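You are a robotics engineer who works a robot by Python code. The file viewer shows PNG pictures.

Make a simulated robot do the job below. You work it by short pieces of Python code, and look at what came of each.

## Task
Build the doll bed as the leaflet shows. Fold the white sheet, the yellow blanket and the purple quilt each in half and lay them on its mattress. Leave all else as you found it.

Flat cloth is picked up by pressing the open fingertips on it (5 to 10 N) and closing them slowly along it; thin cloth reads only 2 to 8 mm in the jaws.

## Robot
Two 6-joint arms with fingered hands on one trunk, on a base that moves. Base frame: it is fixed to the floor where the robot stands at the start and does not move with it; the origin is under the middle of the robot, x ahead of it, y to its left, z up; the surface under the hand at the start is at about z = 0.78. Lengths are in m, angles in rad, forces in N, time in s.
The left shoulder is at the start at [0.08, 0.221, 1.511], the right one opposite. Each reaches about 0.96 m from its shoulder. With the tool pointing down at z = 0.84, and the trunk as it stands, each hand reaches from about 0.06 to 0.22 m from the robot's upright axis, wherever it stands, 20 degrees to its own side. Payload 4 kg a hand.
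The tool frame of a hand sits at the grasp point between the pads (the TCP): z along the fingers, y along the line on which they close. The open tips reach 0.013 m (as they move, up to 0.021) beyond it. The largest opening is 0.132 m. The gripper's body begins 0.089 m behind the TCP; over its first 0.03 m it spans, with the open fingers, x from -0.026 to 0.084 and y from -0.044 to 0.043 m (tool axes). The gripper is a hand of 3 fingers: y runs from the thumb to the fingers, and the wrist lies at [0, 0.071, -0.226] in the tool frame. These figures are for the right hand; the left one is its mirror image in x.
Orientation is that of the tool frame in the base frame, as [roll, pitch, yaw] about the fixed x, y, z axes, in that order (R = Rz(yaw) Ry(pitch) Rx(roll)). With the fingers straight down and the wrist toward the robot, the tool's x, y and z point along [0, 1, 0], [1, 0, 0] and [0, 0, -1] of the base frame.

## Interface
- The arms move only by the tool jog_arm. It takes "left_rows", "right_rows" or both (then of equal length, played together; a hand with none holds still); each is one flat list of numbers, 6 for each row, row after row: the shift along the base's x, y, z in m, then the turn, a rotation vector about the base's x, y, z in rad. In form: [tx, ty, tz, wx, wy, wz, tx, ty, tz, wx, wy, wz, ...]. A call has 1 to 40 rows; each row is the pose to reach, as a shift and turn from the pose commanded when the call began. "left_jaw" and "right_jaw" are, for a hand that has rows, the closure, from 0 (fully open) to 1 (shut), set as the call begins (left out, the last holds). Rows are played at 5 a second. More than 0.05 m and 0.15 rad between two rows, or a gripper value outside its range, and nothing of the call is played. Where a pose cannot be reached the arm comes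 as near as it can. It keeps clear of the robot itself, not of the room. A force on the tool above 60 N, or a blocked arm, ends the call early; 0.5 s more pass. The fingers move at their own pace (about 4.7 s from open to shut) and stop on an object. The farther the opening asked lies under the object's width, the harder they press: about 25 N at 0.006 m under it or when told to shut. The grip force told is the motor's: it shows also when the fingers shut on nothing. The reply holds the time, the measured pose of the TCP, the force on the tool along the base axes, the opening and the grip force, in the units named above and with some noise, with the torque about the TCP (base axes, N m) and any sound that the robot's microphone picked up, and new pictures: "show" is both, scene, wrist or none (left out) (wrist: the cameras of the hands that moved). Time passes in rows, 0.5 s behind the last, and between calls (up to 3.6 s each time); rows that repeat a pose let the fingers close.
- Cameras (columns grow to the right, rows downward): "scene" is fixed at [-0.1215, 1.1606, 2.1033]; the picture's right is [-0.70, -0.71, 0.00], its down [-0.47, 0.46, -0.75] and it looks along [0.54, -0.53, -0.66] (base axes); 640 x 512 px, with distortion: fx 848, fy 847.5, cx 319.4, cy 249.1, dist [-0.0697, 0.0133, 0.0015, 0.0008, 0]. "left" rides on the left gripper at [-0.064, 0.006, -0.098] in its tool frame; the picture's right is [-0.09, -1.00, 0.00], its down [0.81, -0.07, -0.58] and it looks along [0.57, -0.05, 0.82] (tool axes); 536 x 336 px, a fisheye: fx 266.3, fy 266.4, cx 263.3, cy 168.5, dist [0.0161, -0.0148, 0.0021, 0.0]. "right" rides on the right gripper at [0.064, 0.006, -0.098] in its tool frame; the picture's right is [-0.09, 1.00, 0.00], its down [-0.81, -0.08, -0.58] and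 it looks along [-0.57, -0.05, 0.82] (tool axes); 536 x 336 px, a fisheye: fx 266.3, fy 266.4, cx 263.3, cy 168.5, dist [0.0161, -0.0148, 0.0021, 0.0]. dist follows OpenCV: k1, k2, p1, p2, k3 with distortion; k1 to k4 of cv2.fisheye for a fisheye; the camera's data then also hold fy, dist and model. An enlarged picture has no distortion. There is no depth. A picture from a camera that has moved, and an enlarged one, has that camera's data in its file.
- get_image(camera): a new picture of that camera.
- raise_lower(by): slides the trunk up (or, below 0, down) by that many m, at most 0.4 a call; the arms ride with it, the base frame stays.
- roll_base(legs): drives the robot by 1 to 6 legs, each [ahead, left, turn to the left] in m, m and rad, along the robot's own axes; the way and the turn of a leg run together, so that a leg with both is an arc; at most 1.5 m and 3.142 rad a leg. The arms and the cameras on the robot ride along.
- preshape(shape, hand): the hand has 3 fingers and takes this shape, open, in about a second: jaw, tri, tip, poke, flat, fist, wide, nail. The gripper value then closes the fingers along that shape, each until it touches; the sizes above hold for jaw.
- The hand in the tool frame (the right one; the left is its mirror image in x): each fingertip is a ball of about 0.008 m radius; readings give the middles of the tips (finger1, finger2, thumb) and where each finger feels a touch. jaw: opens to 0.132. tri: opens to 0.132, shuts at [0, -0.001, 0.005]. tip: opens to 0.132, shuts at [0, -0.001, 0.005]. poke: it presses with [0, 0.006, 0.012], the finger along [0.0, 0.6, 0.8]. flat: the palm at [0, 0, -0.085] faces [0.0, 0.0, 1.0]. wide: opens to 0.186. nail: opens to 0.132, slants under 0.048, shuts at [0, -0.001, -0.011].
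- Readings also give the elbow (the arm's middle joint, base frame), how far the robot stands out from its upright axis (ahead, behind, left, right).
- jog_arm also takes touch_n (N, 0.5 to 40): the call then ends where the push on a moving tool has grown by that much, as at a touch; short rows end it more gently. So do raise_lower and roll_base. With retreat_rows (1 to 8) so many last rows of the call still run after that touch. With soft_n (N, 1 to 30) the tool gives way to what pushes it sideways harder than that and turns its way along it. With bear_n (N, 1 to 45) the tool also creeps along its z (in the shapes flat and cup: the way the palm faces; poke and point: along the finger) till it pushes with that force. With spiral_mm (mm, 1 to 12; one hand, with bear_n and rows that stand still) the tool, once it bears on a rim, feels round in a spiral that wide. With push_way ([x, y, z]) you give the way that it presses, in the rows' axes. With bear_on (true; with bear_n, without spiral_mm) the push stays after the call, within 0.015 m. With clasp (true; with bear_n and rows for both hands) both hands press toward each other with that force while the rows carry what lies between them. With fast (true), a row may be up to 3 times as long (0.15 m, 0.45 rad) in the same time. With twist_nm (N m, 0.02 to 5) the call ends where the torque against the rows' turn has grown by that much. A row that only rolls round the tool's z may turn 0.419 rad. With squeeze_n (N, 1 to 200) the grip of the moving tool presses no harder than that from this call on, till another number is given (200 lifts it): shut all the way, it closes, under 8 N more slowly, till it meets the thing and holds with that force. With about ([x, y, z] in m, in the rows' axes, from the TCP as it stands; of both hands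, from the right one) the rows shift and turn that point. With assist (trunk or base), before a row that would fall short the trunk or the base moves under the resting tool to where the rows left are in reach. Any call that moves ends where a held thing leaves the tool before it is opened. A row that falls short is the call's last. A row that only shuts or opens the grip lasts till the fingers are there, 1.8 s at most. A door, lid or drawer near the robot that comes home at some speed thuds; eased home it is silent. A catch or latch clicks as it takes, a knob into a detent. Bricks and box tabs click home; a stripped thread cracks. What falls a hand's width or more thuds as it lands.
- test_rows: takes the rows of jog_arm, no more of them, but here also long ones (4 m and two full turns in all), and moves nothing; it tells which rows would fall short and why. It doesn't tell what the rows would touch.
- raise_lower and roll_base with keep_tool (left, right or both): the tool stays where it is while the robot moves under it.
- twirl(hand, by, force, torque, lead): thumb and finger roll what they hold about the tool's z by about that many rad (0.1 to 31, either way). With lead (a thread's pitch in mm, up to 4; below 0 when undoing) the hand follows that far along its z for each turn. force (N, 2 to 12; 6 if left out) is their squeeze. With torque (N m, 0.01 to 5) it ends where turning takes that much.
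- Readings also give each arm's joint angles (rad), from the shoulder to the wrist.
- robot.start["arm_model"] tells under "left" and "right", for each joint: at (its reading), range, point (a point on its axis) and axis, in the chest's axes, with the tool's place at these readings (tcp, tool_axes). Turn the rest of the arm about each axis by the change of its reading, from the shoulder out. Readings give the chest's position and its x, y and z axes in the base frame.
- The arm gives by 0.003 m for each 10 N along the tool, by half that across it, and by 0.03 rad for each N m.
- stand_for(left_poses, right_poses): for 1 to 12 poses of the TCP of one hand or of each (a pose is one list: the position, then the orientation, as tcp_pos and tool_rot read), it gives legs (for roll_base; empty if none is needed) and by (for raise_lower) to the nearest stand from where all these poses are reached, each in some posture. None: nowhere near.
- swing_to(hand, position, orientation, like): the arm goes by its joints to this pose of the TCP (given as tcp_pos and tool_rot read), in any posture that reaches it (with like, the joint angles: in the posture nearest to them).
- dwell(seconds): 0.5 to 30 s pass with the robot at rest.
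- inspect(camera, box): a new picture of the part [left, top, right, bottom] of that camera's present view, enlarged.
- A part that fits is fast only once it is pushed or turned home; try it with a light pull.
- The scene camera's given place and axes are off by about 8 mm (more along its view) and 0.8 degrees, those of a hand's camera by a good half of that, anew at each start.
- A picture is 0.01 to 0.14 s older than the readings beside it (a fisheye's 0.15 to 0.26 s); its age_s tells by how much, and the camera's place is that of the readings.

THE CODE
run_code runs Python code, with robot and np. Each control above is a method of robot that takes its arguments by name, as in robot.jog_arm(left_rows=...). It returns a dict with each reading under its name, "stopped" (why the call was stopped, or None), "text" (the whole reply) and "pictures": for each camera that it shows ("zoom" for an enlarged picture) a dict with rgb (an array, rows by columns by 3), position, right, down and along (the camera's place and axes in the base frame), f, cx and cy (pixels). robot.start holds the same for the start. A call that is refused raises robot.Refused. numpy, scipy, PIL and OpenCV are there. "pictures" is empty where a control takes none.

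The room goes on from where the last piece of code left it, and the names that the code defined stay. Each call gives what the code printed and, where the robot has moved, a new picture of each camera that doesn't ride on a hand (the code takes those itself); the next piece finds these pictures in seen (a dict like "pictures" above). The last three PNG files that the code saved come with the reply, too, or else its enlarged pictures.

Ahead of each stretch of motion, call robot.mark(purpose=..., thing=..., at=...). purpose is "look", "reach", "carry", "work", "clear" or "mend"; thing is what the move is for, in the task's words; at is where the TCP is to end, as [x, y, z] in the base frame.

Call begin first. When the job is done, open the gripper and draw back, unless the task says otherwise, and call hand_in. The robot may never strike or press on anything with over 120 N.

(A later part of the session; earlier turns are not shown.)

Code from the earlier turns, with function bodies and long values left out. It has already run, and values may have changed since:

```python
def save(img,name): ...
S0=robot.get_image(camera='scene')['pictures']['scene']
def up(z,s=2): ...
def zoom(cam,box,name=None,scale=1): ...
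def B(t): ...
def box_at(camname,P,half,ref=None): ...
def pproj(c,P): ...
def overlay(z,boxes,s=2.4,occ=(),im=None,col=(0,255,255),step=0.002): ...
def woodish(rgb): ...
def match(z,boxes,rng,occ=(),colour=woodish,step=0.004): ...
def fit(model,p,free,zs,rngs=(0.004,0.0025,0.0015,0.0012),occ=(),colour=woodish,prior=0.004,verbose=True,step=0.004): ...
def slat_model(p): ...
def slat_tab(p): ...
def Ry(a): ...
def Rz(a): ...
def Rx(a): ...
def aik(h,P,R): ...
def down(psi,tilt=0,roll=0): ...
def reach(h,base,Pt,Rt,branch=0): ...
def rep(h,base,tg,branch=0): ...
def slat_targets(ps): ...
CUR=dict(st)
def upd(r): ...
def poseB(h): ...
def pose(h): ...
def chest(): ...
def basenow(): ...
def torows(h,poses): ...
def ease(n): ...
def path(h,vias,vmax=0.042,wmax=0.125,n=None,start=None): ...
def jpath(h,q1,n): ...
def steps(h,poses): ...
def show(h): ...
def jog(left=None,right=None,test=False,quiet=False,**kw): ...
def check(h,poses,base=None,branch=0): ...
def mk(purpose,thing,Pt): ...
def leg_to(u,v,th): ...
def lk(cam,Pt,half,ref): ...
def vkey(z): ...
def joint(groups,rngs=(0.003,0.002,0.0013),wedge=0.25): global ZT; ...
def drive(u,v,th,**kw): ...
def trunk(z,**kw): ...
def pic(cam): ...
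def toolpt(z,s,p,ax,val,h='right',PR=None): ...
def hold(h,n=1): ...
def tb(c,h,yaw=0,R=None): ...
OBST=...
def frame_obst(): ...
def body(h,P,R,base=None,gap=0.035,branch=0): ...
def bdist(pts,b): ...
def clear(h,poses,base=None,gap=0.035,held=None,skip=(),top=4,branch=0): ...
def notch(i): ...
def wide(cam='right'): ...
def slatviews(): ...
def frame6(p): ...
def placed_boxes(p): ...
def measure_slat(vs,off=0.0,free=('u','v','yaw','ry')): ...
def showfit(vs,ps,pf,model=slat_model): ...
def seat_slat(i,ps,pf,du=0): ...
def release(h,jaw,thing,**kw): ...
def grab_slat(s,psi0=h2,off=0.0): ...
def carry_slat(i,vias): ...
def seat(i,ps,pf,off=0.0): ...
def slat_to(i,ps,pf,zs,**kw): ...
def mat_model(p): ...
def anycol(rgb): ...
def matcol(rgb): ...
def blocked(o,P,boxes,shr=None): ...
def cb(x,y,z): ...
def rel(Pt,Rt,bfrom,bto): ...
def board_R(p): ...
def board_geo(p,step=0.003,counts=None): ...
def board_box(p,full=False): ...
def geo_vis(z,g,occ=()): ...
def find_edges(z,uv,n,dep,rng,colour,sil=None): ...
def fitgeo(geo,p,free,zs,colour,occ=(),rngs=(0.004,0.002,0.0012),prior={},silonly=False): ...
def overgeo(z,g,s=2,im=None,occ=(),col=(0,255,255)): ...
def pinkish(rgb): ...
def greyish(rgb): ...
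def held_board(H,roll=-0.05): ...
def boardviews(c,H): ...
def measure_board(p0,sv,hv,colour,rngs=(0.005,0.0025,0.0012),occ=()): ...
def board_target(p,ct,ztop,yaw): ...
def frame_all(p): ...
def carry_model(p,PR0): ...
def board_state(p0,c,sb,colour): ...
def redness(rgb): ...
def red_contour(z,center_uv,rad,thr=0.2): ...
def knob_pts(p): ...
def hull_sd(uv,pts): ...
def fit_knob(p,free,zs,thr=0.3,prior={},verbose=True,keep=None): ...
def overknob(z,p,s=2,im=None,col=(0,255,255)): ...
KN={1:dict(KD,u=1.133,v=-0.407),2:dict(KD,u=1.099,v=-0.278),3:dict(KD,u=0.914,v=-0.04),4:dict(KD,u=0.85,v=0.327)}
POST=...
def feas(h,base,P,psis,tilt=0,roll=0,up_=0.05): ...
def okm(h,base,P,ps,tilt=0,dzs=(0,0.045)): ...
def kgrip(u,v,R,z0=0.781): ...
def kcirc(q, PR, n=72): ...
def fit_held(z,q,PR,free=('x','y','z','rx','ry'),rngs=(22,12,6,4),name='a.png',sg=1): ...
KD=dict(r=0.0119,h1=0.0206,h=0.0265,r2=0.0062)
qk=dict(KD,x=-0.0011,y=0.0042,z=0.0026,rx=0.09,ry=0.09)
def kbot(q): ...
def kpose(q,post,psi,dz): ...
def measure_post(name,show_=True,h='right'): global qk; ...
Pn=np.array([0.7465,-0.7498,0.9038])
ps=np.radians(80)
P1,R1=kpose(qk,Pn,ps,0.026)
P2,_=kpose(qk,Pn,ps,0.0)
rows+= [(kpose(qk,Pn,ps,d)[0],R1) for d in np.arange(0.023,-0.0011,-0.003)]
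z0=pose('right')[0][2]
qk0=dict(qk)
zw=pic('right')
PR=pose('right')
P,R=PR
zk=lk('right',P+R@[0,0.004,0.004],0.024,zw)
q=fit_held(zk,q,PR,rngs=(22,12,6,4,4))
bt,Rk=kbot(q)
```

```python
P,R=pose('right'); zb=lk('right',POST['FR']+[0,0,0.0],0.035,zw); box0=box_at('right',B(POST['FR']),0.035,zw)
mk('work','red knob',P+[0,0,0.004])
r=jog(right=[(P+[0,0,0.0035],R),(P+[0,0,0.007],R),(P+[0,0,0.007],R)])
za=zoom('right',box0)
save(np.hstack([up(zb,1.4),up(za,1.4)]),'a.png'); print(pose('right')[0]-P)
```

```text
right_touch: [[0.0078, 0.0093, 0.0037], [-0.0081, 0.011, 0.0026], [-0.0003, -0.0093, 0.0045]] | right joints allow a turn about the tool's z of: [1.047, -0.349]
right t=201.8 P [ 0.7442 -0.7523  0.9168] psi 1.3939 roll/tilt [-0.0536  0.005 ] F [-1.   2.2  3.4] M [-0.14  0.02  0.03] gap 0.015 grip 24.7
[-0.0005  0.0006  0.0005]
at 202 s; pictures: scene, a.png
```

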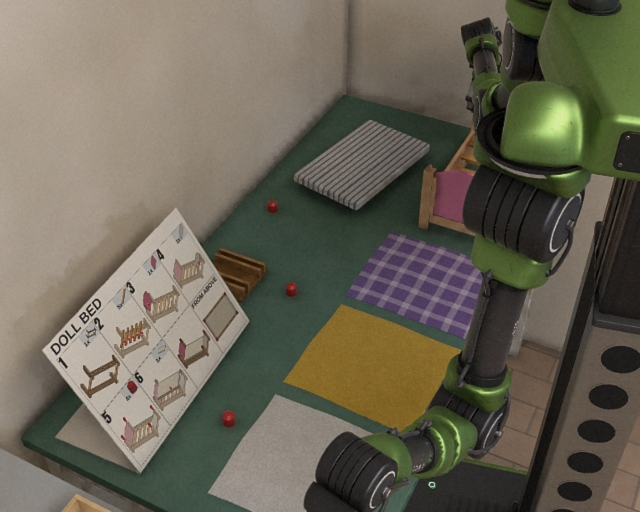

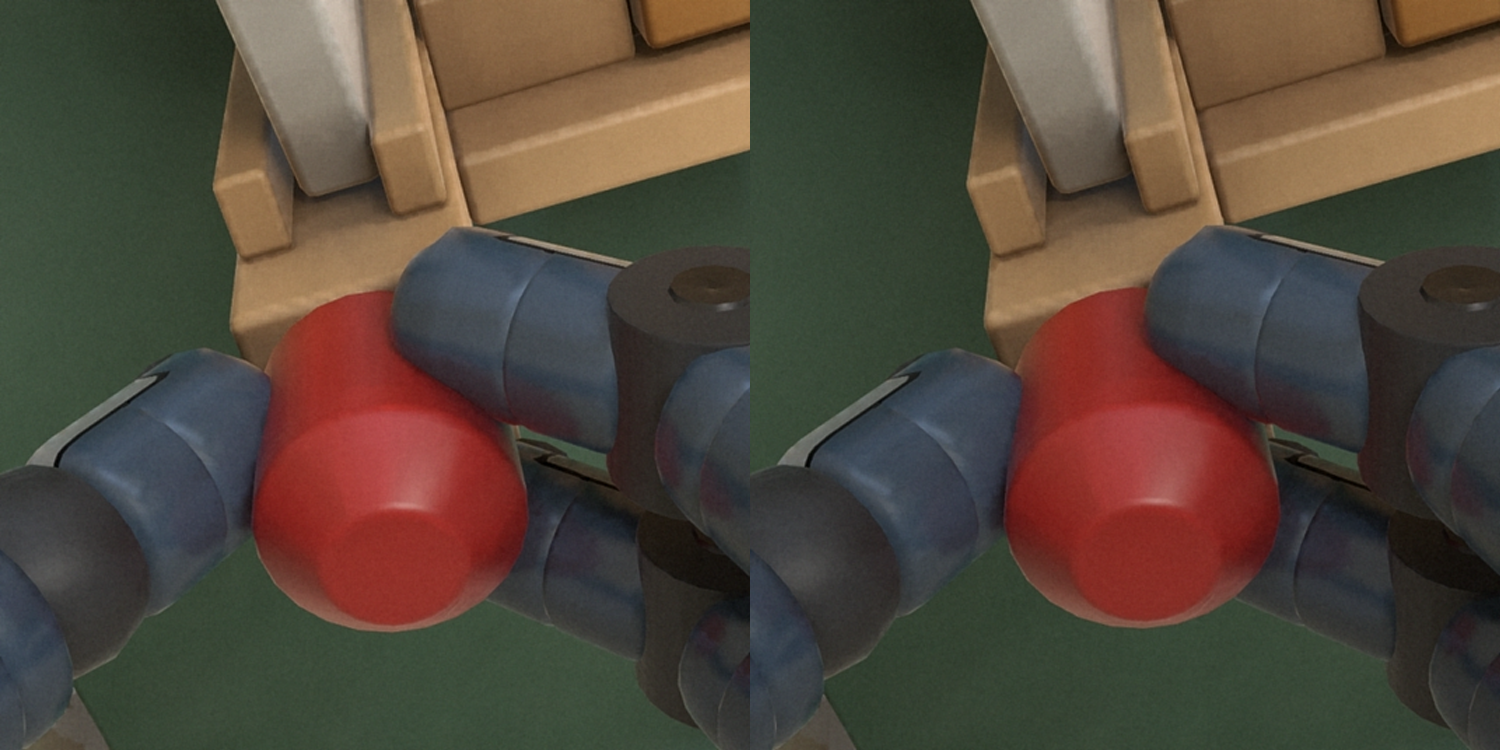

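```python
P,R=pose('right')
r=jog(right=[(P+[0,0,0.003],R),(P+[0,0,0.006],R),(P+[0,0,0.006],R)])
zb=za; za=zoom('right',box0)
save(np.hstack([up(zb,1.4),up(za,1.4)]),'a.png'); print(pose('right')[0]-P)
```

```text
right_touch: [[0.0078, 0.0089, 0.004], [-0.0085, 0.0111, 0.0028], [0.0006, -0.0092, 0.0043]] | right joints allow a turn about the tool's z of: [1.047, -0.349]
right t=202.7 P [ 0.7443 -0.7523  0.9218] psi 1.3949 roll/tilt [-0.0556  0.005 ] F [-2.3  1.1  0.1] M [-0.04  0.01  0.02] gap 0.015 grip 24.4
[0.0001 0.0001 0.005 ]
at 203 s; pictures: scene, a.png
```

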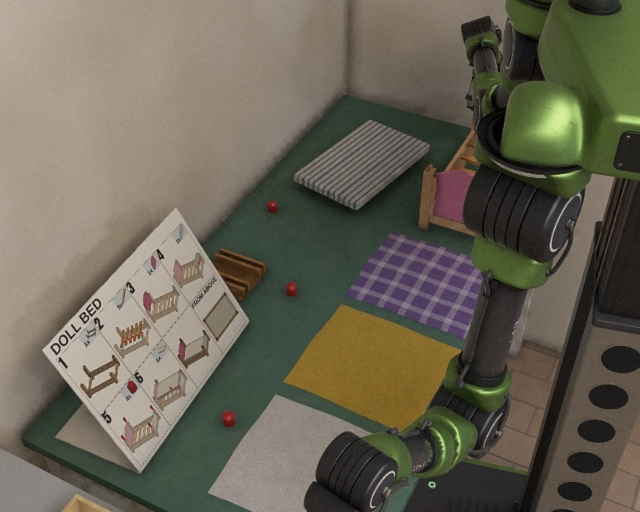

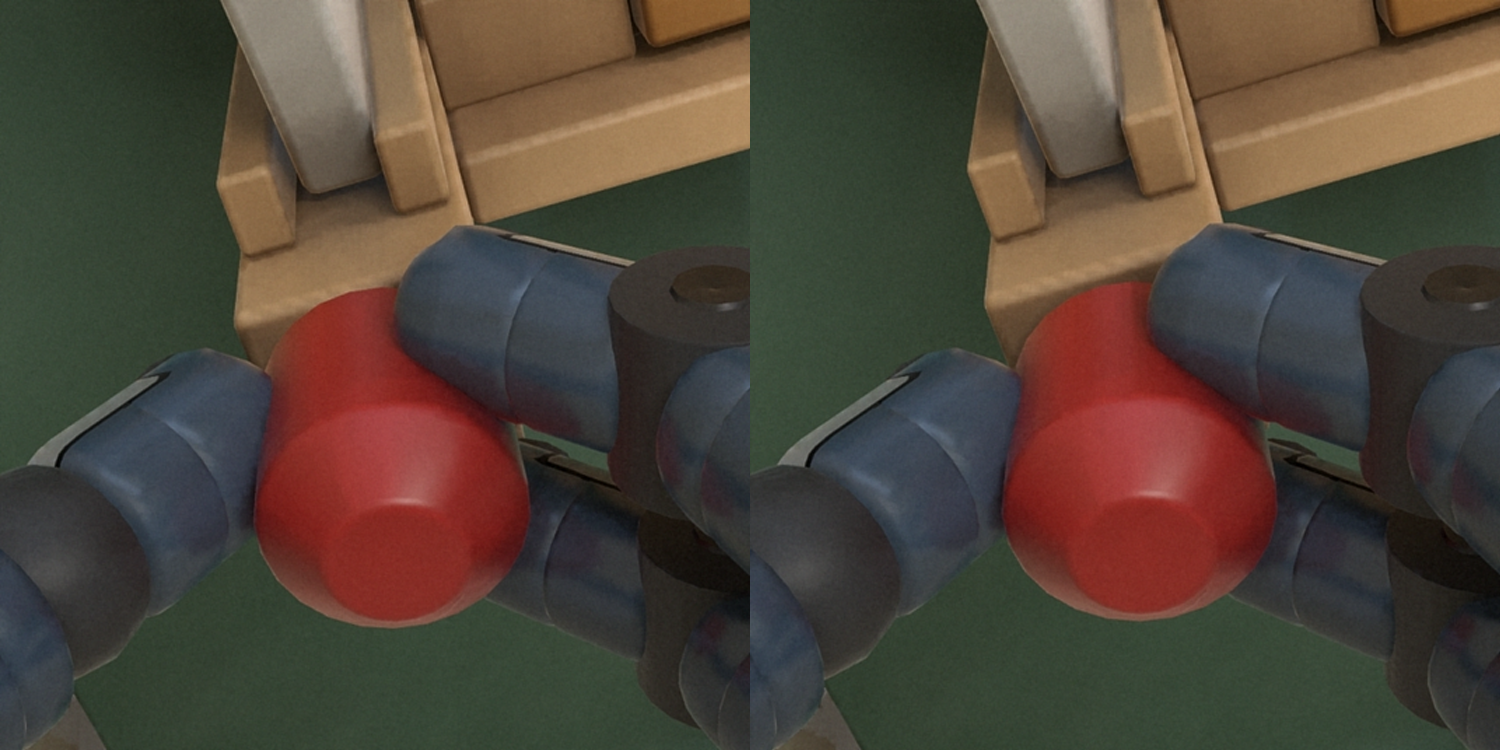

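```python
P,R=pose('right')
r=jog(right=[(P+[-0.0003,0,-d],R) for d in (0.002,0.004,0.006,0.008)],touch_n=3.5)
release('right',0.70,'red knob')
zw=pic('right'); save(up(lk('right',POST['FR']+[0,0,0.005],0.03,zw),2),'a.png')
RK=lambda psd: down(np.radians(psd),0,-0.055)
b=basenow()
for ps in (105,120,135,150):
    R2=RK(ps); Pg=kgrip(KN[2]['u'],KN[2]['v'],R2); rep('right',b,{str(ps):(Pg,R2)}); 
    if reach('right',b,Pg,R2): clear('right',[(Pg,R2)],gap=0.04)
```

```text
STOPPED: stopped in row 4 (right hand): the force on the tool changed by as much as was asked; the commanded pose now lies on the row's line, as far along as the tool got
right_touch: [[0.0077, 0.0094, 0.0043], [-0.0086, 0.0112, 0.0023], [0.0001, -0.0075, 0.0039]] | right joints allow a turn about the tool's z of: [1.047, -0.349]
right t=204.3 P [ 0.7437 -0.7525  0.9172] psi 1.3949 roll/tilt [-0.0556  0.005 ] F [-0.7  0.2  1.5] M [-0.02 -0.11  0.03] gap 0.015 grip 24.9
left_mean force: [-0.72, -0.41, -5.55] | right_mean force: [-0.47, 0.24, 1.37] | right joints allow a turn about the tool's z of: [1.047, -0.349]
right t=205.4 P [ 0.7437 -0.7524  0.9168] psi 1.3949 roll/tilt [-0.0556  0.005 ] F [-0.2  0.3  1. ] M [-0.01 -0.04  0.02] gap 0.0406 grip 0.1
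105      m=-0.11 q=[ 0.31  0.86  0.25 -0.74 -1.   -1.54] elbow=[ 0.79 -0.19  1.21] wrist=[ 1.08 -0.22  1.03]
  clear: [('mattress', 'finger', 0.037, 0), ('wall', 'palm', 0.044, 0), ('wall', 'wrist', 0.048, 0), ('wall', 'fore', 0.057, 0)]
120      m=0.20 q=[ 0.32  0.7   0.56 -0.65 -0.95 -1.89] elbow=[ 0.76 -0.19  1.17] wrist=[ 1.07 -0.23  1.03]
  clear: [('wall', 'palm', 0.042, 0), ('mattress', 'finger', 0.048, 0), ('wall', 'finger', 0.05, 0), ('wall', 'wrist', 0.061, 0)]
135      m=0.32 q=[ 0.34  0.63  0.68 -0.52 -0.85 -2.21] elbow=[ 0.74 -0.2   1.15] wrist=[ 1.06 -0.23  1.03]
  clear: [('wall', 'finger', 0.038, 0), ('wall', 'palm', 0.04, 0), ('mattress', 'cam', 0.061, 0), ('mattress', 'finger', 0.061, 0)]
150      m=0.39 q=[ 0.36  0.59  0.75 -0.34 -0.76 -2.58] elbow=[ 0.73 -0.2   1.14] wrist=[ 1.05 -0.25  1.03]
  clear: [('wall', 'finger', 0.029, 0), ('wall', 'palm', 0.039, 0), ('mattress', 'cam', 0.058, 0), ('mattress', 'finger', 0.076, 0)]
at 205 s; pictures: scene, a.png
```

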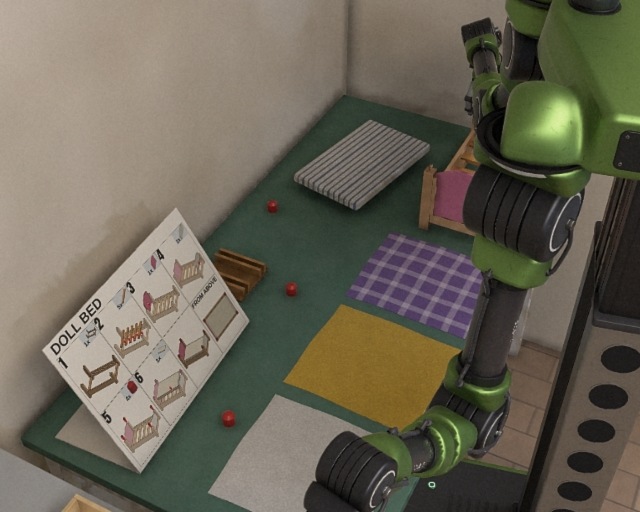

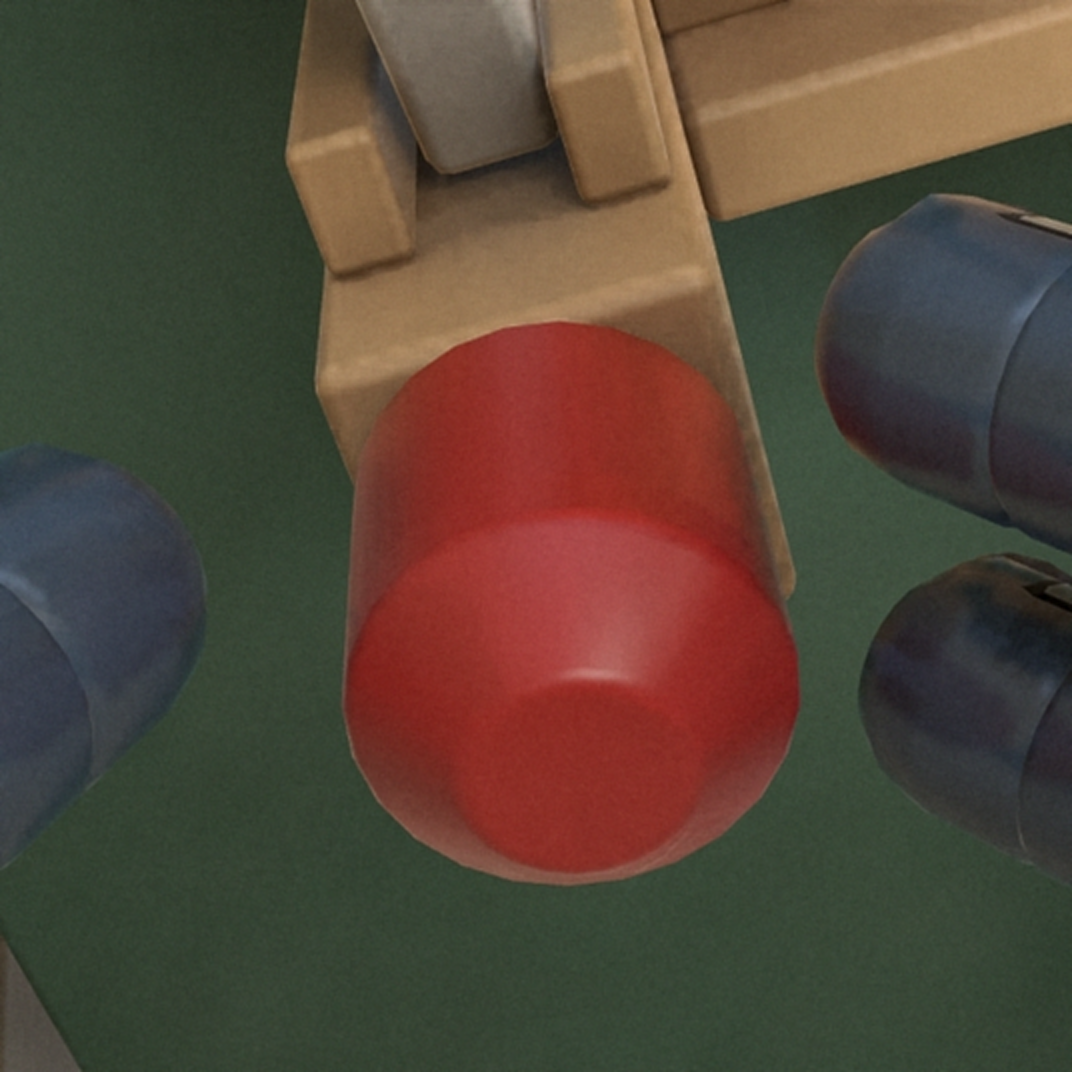

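```python
def kobst(name): OBST['post'+name]=(POST[name]*[1,1,0]+[0,0,(0.781+POST[name][2]+0.027)/2],np.array([0.013,0.013,(POST[name][2]+0.027-0.781)/2]),np.eye(3))
kobst('FR')
for k in (2,3,4):
    zs=lk('scene',[KN[k]['u'],KN[k]['v'],0.793],0.04,S0); p=dict(KN[k]); p.update(KD); p=fit_knob(p,['u','v'],[zs],thr=0.17); print(k,round(p['u']-KN[k]['u'],4),round(p['v']-KN[k]['v'],4))
R2=RK(128); Pg=kgrip(KN[2]['u'],KN[2]['v']-0.0005,R2)
P,R=pose('right')
rows=path('right',[(P+[0.003,0.002,0.045],None),(P+[0.08,0.09,0.06],None),(Pg+[-0.03,-0.03,0.10],R2),(Pg+[0,0,0.035],None),(Pg,None)])
assert check('right',rows); clear('right',rows[2:],gap=0.04,top=5)
mk('reach','red knob',Pg)
jog(right=rows)
zw=pic('right'); save(up(zw,2),'a.png')
```

```text
n [165] med 0.76 {'u': 1.0985, 'v': -0.2744}
2 0.0005 -0.0005
n [155] med 0.91 {'u': 0.9145, 'v': -0.038}
3 -0.0002 0.0012
n [154] med 0.67 {'u': 0.8483, 'v': 0.3274}
4 -0.0003 0.0009
right rows 20 min margin 0.27 min elbow z 1.10
  clear: [('postFR', 'finger', 0.026, 0), ('wall', 'palm', 0.041, 16), ('wall', 'finger', 0.043, 16), ('mattress', 'finger', 0.054, 17), ('foot', 'finger', 0.056, 0)]
right joints allow a turn about the tool's z of: [0.349, -0.524]
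right t=211.0 P [ 1.0998 -0.2758  0.7984] psi 2.2321 roll/tilt [-0.0576  0.002 ] F [0.1 0.3 0.4] M [-0.04  0.02  0.  ] gap 0.0399 grip 0.0
at 211 s; pictures: scene, a.png
```

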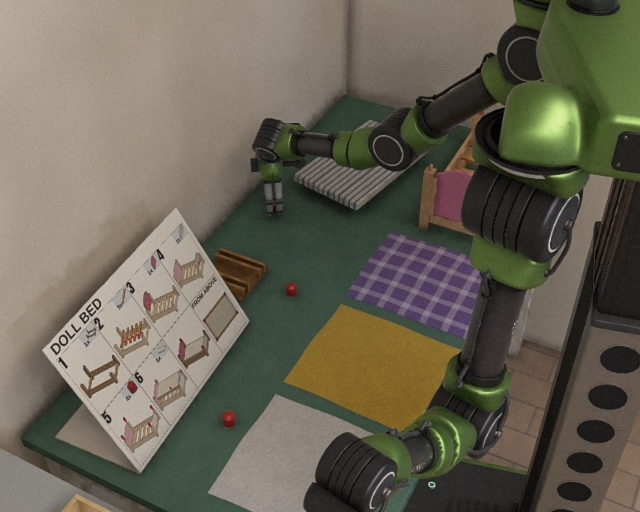

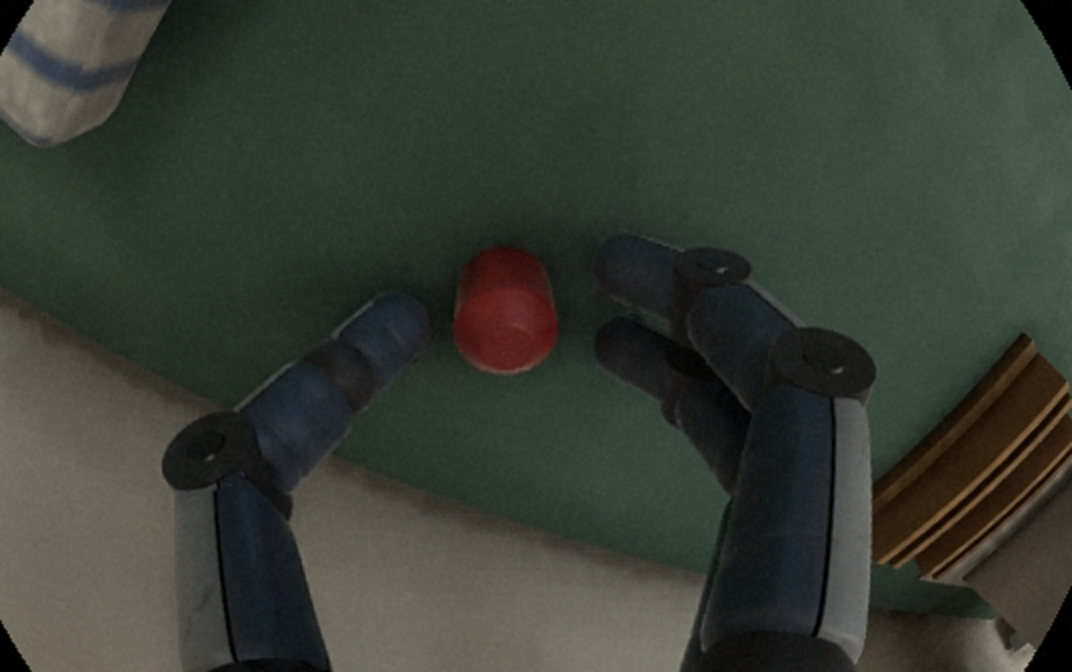

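```python
r=jog(right=hold('right',1),right_jaw=1.0,squeeze_n=25)
assert 0.012<CUR['right_finger_gap']<0.02
qk=dict(KD,x=-0.0005,y=0.0035,z=0.003,rx=0.055,ry=0.0)
ps=np.radians(62)
Pt,Rt=kpose(qk,POST['NR'],ps,0.018+0.028)
P,R=pose('right')
rows=path('right',[(P+[-0.003,-0.003,0.05],None),(P+[-0.14,-0.10,0.17],None),(np.array([0.70,-0.62,1.005]),None),(Pt+[0.03,0.025,0.02],Rt),(Pt,Rt)])
# spread the turn over the carry
rows=path('right',[(P+[-0.003,-0.003,0.05],None),(P+[-0.14,-0.10,0.17],RK(115)),(np.array([0.70,-0.62,1.005]),RK(85)),(Pt+[0.03,0.025,0.02],Rt),(Pt,Rt)])
ok=check('right',rows+[kpose(qk,POST['NR'],ps,0)]); clear('right',rows+[kpose(qk,POST['NR'],ps,0)],gap=0.02,top=8,skip=('postNR','wall'))
rep('right',basenow(),{'end':kpose(qk,POST['NR'],ps,0)})
```

```text
left_mean force: [-1.05, -0.46, -5.44] | right_mean force: [0.26, 0.31, 0.21] | right_touch: [[0.0079, 0.0125, 0.0029], [-0.008, 0.0114, 0.0037], [-0.0002, -0.007, 0.0012]] | right joints allow a turn about the tool's z of: [0.349, -0.524]
right t=212.7 P [ 1.0998 -0.276   0.7984] psi 2.2321 roll/tilt [-0.0556  0.002 ] F [ 0.1 -0.1  0.2] M [0.02 0.03 0.01] gap 0.0161 grip 25.1
right rows 24 min margin 0.19 min elbow z 1.07
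  clear: [('foot', 'finger', -0.002, 23), ('railN', 'finger', 0.053, 23), ('postNL', 'elbow', 0.058, 18), ('mattress', 'finger', 0.058, 0), ('sidewall', 'finger', 0.063, 22), ('head', 'elbow', 0.069, 18), ('postNL', 'upper', 0.071, 18), ('sidewall', 'palm', 0.071, 22)]
end      m=0.19 q=[ 1.68  0.45  1.34 -0.37 -1.26 -2.52] elbow=[ 0.51 -0.36  1.11] wrist=[ 0.55 -0.7   1.15]
at 213 s; pictures: scene
```

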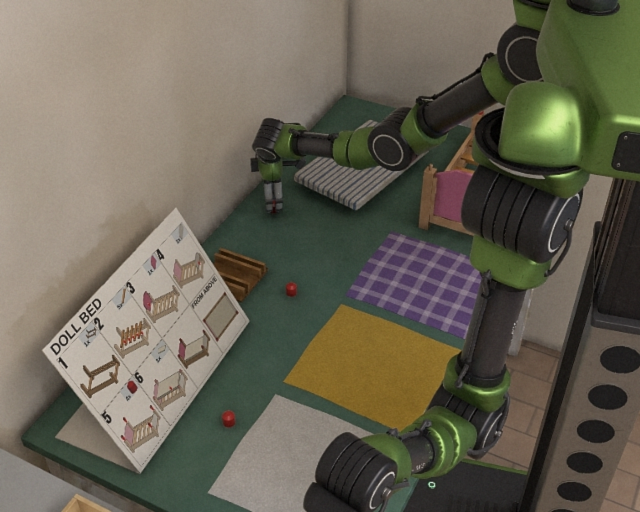

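```python
ps=np.radians(70)
Pt,Rt=kpose(qk,POST['NR'],ps,0.018+0.028)
rows=path('right',[(P+[-0.003,-0.003,0.05],None),(P+[-0.14,-0.10,0.17],RK(115)),(np.array([0.70,-0.62,1.005]),RK(85)),(Pt+[0.03,0.025,0.02],Rt),(Pt,Rt)])
assert check('right',rows+[kpose(qk,POST['NR'],ps,0)])
mk('carry','red knob',Pt)
jog(right=rows)
Pn=measure_post('NR')
zw=pic('right'); save(up(zw,2),'c.png')
```

```text
right rows 24 min margin 0.18 min elbow z 1.07
right_touch: [[0.0087, 0.0112, 0.0026], [-0.0085, 0.01, 0.0035], [-0.0001, -0.0083, 0.0028]] | right joints allow a turn about the tool's z of: [1.396, -0.175]
right t=218.2 P [ 0.5228 -0.7553  0.9654] psi 1.2250 roll/tilt [-0.0526 -0.    ] F [1.  1.2 0.5] M [-0.17  0.16 -0.01] gap 0.0161 grip 24.9
n 122 med 0.94 {'x': -0.0004, 'y': 0.003, 'z': 0.0039, 'rx': 0.0894, 'ry': -0.0183}
n [221] med 0.33 {'u': 0.6335, 'v': -0.5702}
post [ 0.5248 -0.7509  0.9038] d [-0.0003  0.0008  0.    ] knob bottom [ 0.5243 -0.753   0.9486] axis [ 0.005 -0.041 -0.999]
at 218 s; pictures: scene, a.png, b.png, c.png
```

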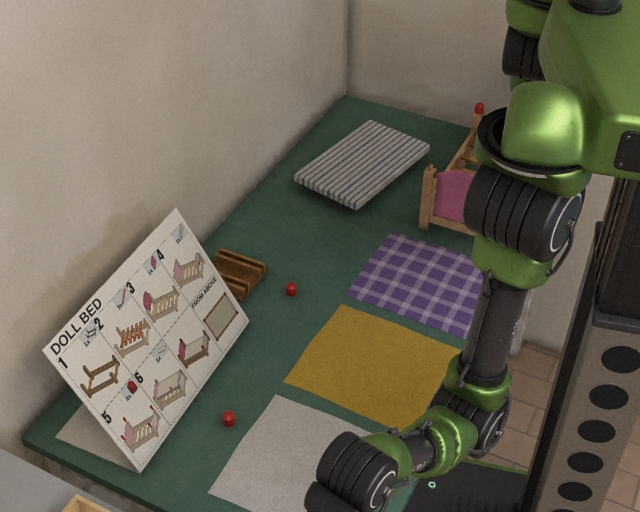

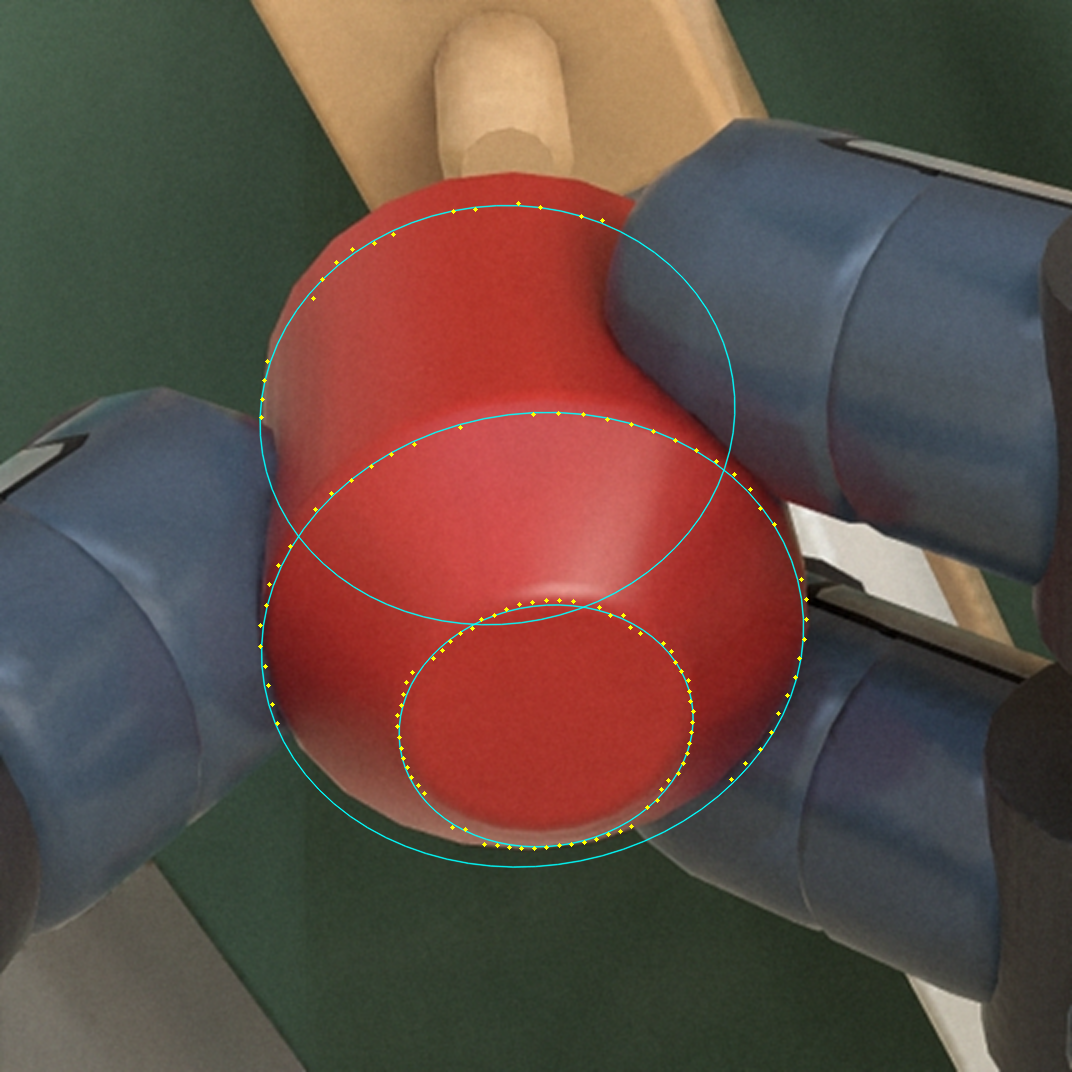

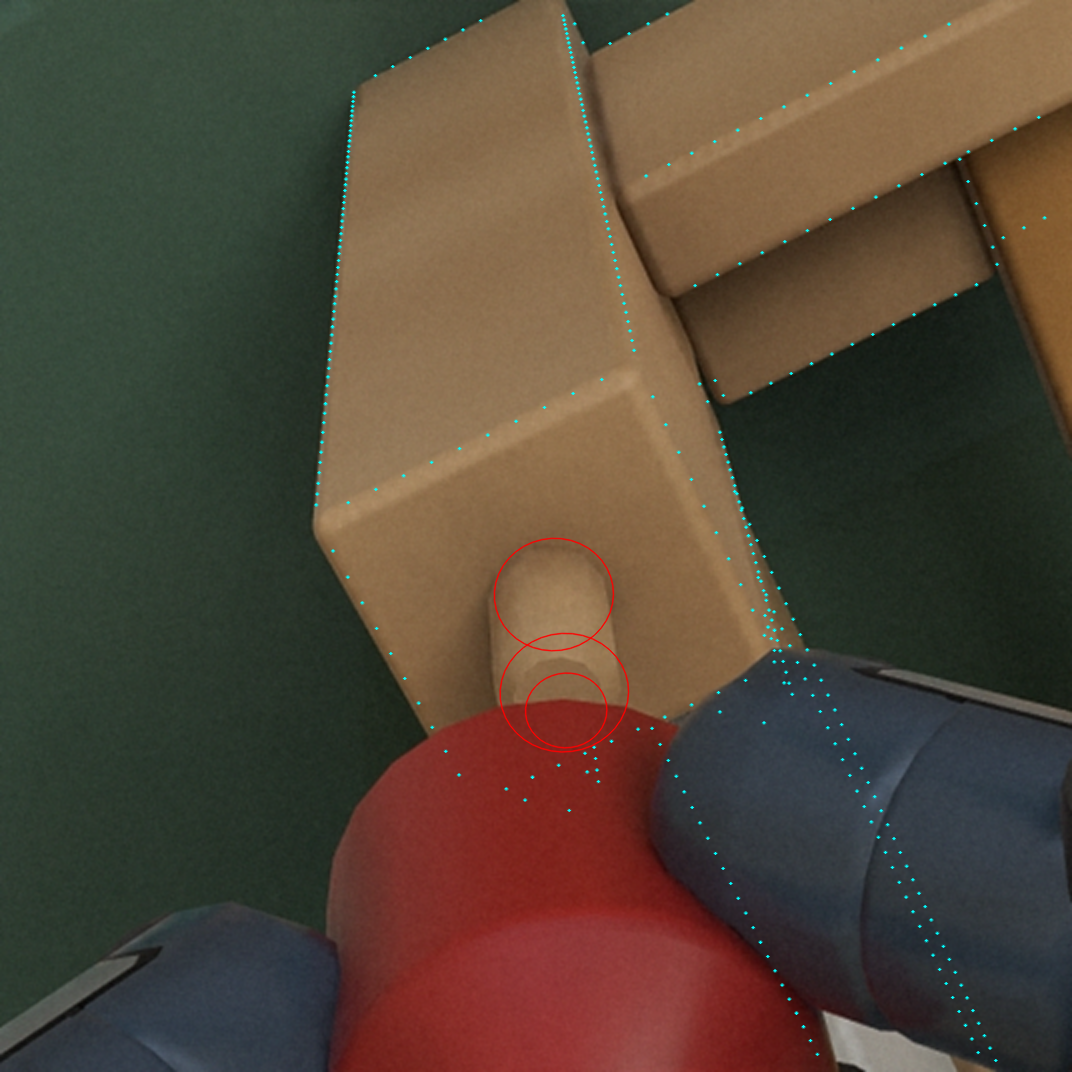

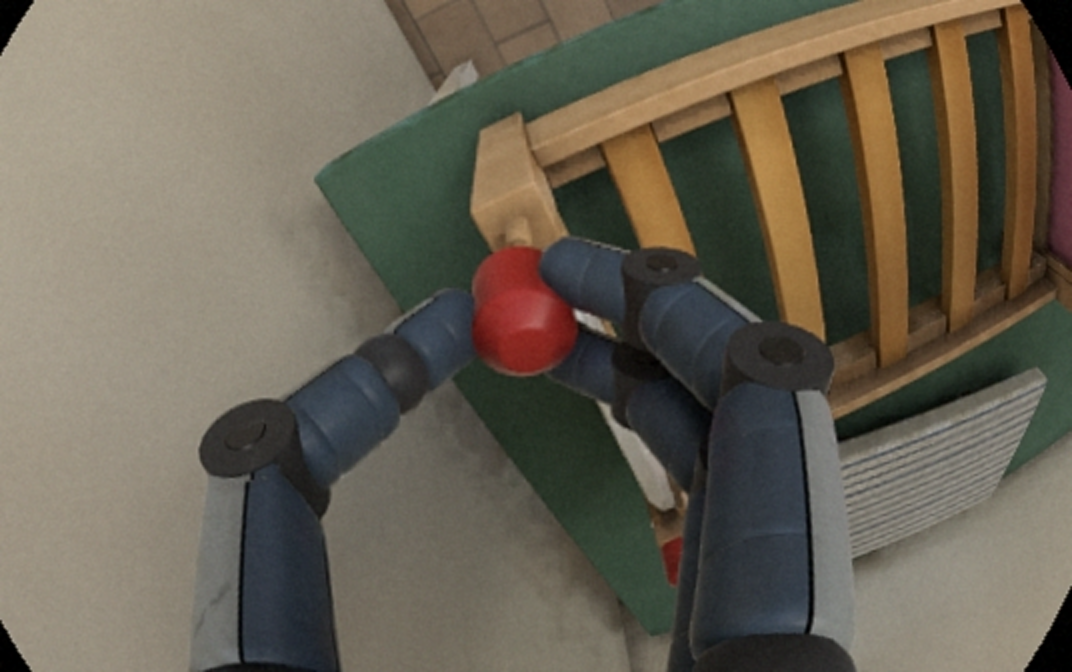

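```python
def refit_knob(h='right'):
    global qk
    zw=pic(h); PR=pose(h); P,R=PR
    tc=np.array(CUR[h+'_touch']); 
    if len(tc)==3:
        Aa=2*(tc[:2,:2]-tc[2,:2]); bb=(tc[:2,:2]**2).sum(1)-(tc[2,:2]**2).sum(); c=np.linalg.solve(Aa,bb); print('touch centre',np.round(c,4))
        qk=dict(qk,x=c[0],y=c[1],z=0.0035,rx=0.055,ry=0.0)
    zk=lk(h,P+R@[0,0.004,0.004],0.024,zw); qk=fit_held(zk,qk,PR,rngs=(24,16,8,5,4),name='a.png')
    bt,Rk=kbot(qk); print('knob bottom',np.round(P+R@bt,4),'axis',np.round(R@Rk@[0,0,1],3))
refit_knob()
zs=lk('scene',POST['FR']+[0,0,0.005],0.04,S0); save(up(zs,1.6),'b.png')
```

```text
touch centre [0.0006 0.0031]
n 149 med 0.45 {'x': 0.001, 'y': 0.0032, 'z': 0.0037, 'rx': 0.0683, 'ry': 0.0266}
knob bottom [ 0.5226 -0.7518  0.9489] axis [-0.03  -0.006 -1.   ]
at 218 s; pictures: a.png, b.png
```

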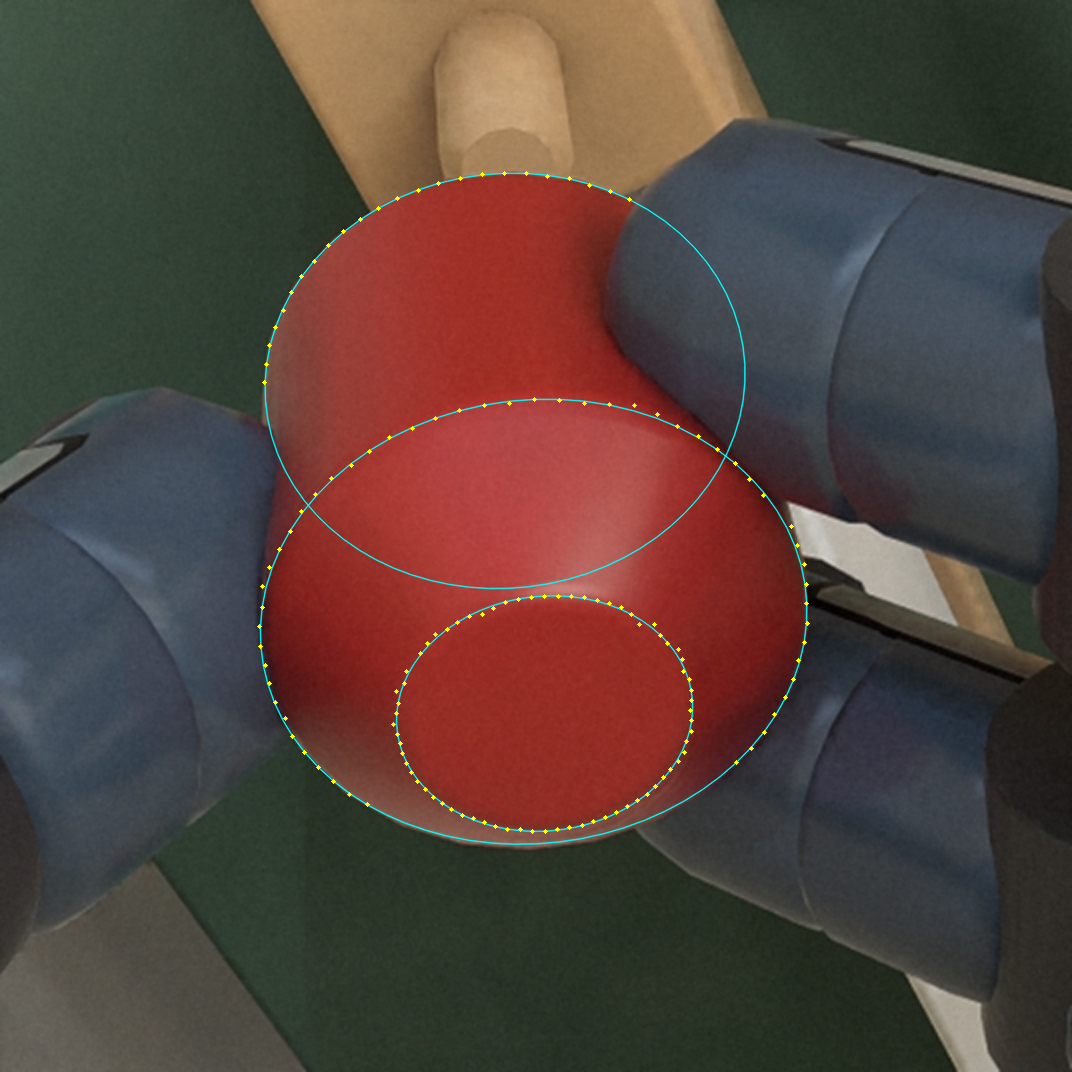

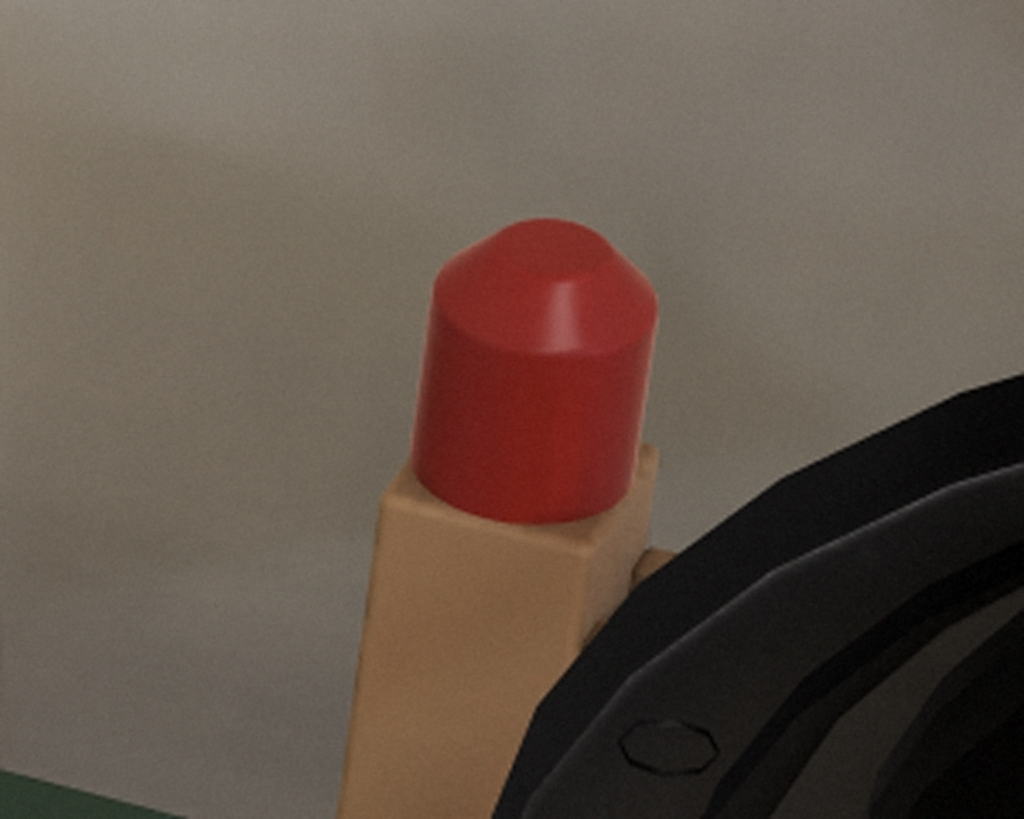

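```python
def seat(Pn,ps,h='right'):
    P1,R1=kpose(qk,Pn,ps,0.025); P2,_=kpose(qk,Pn,ps,0.0)
    rows=path(h,[(P1,R1)],vmax=0.012,wmax=0.05)
    rows+= [(kpose(qk,Pn,ps,d)[0],R1) for d in list(np.arange(0.021,0.0,-0.004))+[-0.002,-0.004,-0.006]]
    assert check(h,rows)
    mk('work','red knob',P2)
    jog(**{h:rows},touch_n=4.5)
    P,R=pose(h); d=P+R@kbot(qk)[0]-Pn; print('knob bottom',np.round(d,4))
    zw=pic(h); save(up(lk(h,Pn+[0,0,0.008],0.035,zw),2),'a.png'); return d
d=seat(np.array([0.5250,-0.7512,0.9038]),ps)
```

```text
right rows 12 min margin 0.17 min elbow z 1.11
STOPPED: stopped in row 12 (right hand): the force on the tool changed by as much as was asked; the commanded pose now lies on the row's line, as far along as the tool got
right_touch: [[0.0077, 0.0122, 0.0036], [-0.0084, 0.0099, 0.0033], [0.0003, -0.0081, 0.003]] | right joints allow a turn about the tool's z of: [2.094, -0.175]
right t=221.4 P [ 0.5251 -0.7547  0.9209] psi 1.2198 roll/tilt [-0.0646 -0.028 ] F [-0.7  0.8  2.3] M [-0.03  0.01  0.  ] gap 0.0161 grip 24.5
knob bottom [0.0005 0.     0.0006]
at 221 s; pictures: scene, a.png
```

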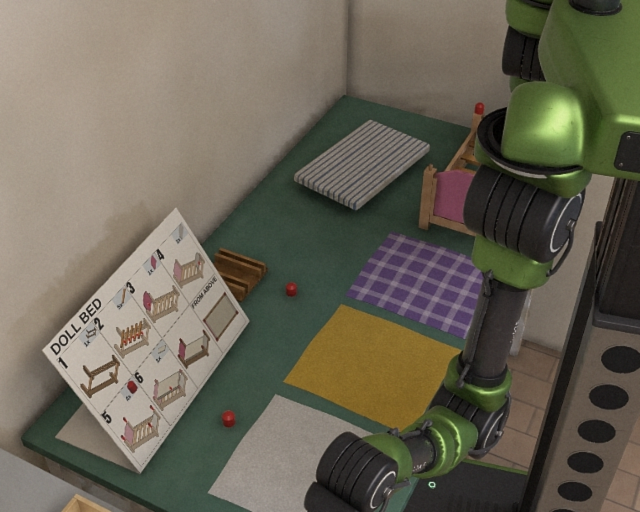

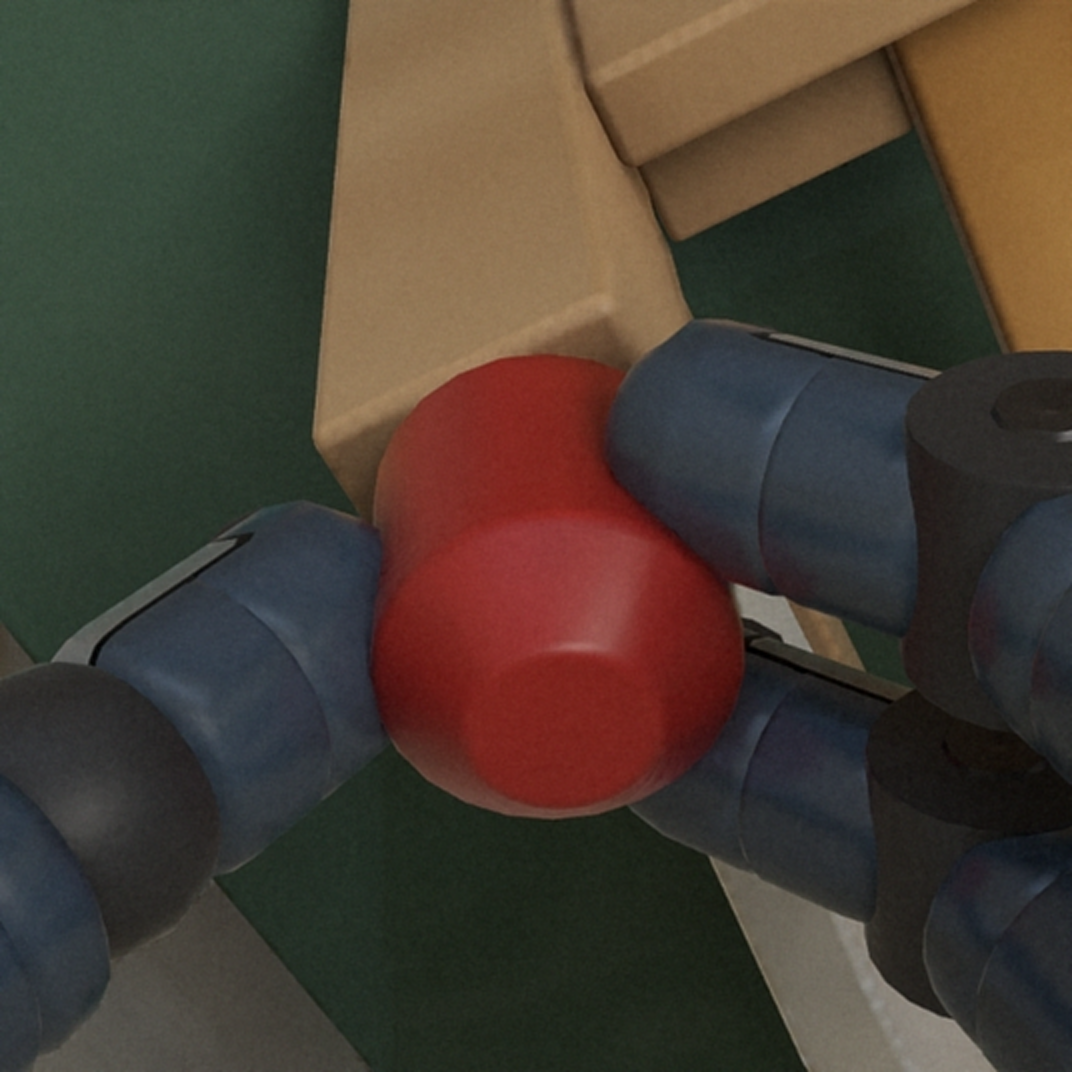

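```python
release('right',0.70,'red knob'); kobst('NR')
R4=RK(178); Pg=kgrip(0.8484,0.3272,R4)
P,R=pose('right')
rows=path('right',[(P+[0.002,0.002,0.045],None),(np.array([0.68,-0.65,1.0]),RK(85)),(np.array([0.87,-0.40,0.99]),RK(115)),(np.array([0.88,-0.05,0.93]),RK(145)),(Pg+[-0.005,-0.04,0.075],R4),(Pg+[0,0,0.03],None),(Pg,None)],vmax=0.046)
ok=check('right',rows); clear('right',rows[2:],gap=0.04,top=6); print(len(rows))
assert ok and len(rows)<=40
mk('reach','red knob',Pg)
jog(right=rows)
zw=pic('right'); save(up(zw,2),'a.png')
```

```text
left_mean force: [-1.22, -0.39, -6.1] | right_mean force: [-0.11, 0.25, 1.65] | right joints allow a turn about the tool's z of: [2.094, -0.175]
right t=222.6 P [ 0.5252 -0.7541  0.9201] psi 1.2199 roll/tilt [-0.0666 -0.0281] F [-0.4  0.4  0.9] M [-0.06 -0.06  0.02] gap 0.0409 grip 0.0
right rows 32 min margin 0.17 min elbow z 1.05
  clear: [('postNR', 'finger', 0.04, 0), ('leaflet', 'finger', 0.045, 29), ('postNL', 'elbow', 0.058, 1), ('foot', 'finger', 0.06, 0), ('head', 'elbow', 0.068, 1), ('postNL', 'upper', 0.071, 1)]
32
right joints allow a turn about the tool's z of: [0.349, -0.873]
right t=230.5 P [0.85   0.3262 0.7986] psi 3.1063 roll/tilt [-0.0606 -0.002 ] F [0.1 0.7 0.7] M [-0.1   0.04 -0.02] gap 0.0413 grip 0.2
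at 231 s; pictures: scene, a.png
```

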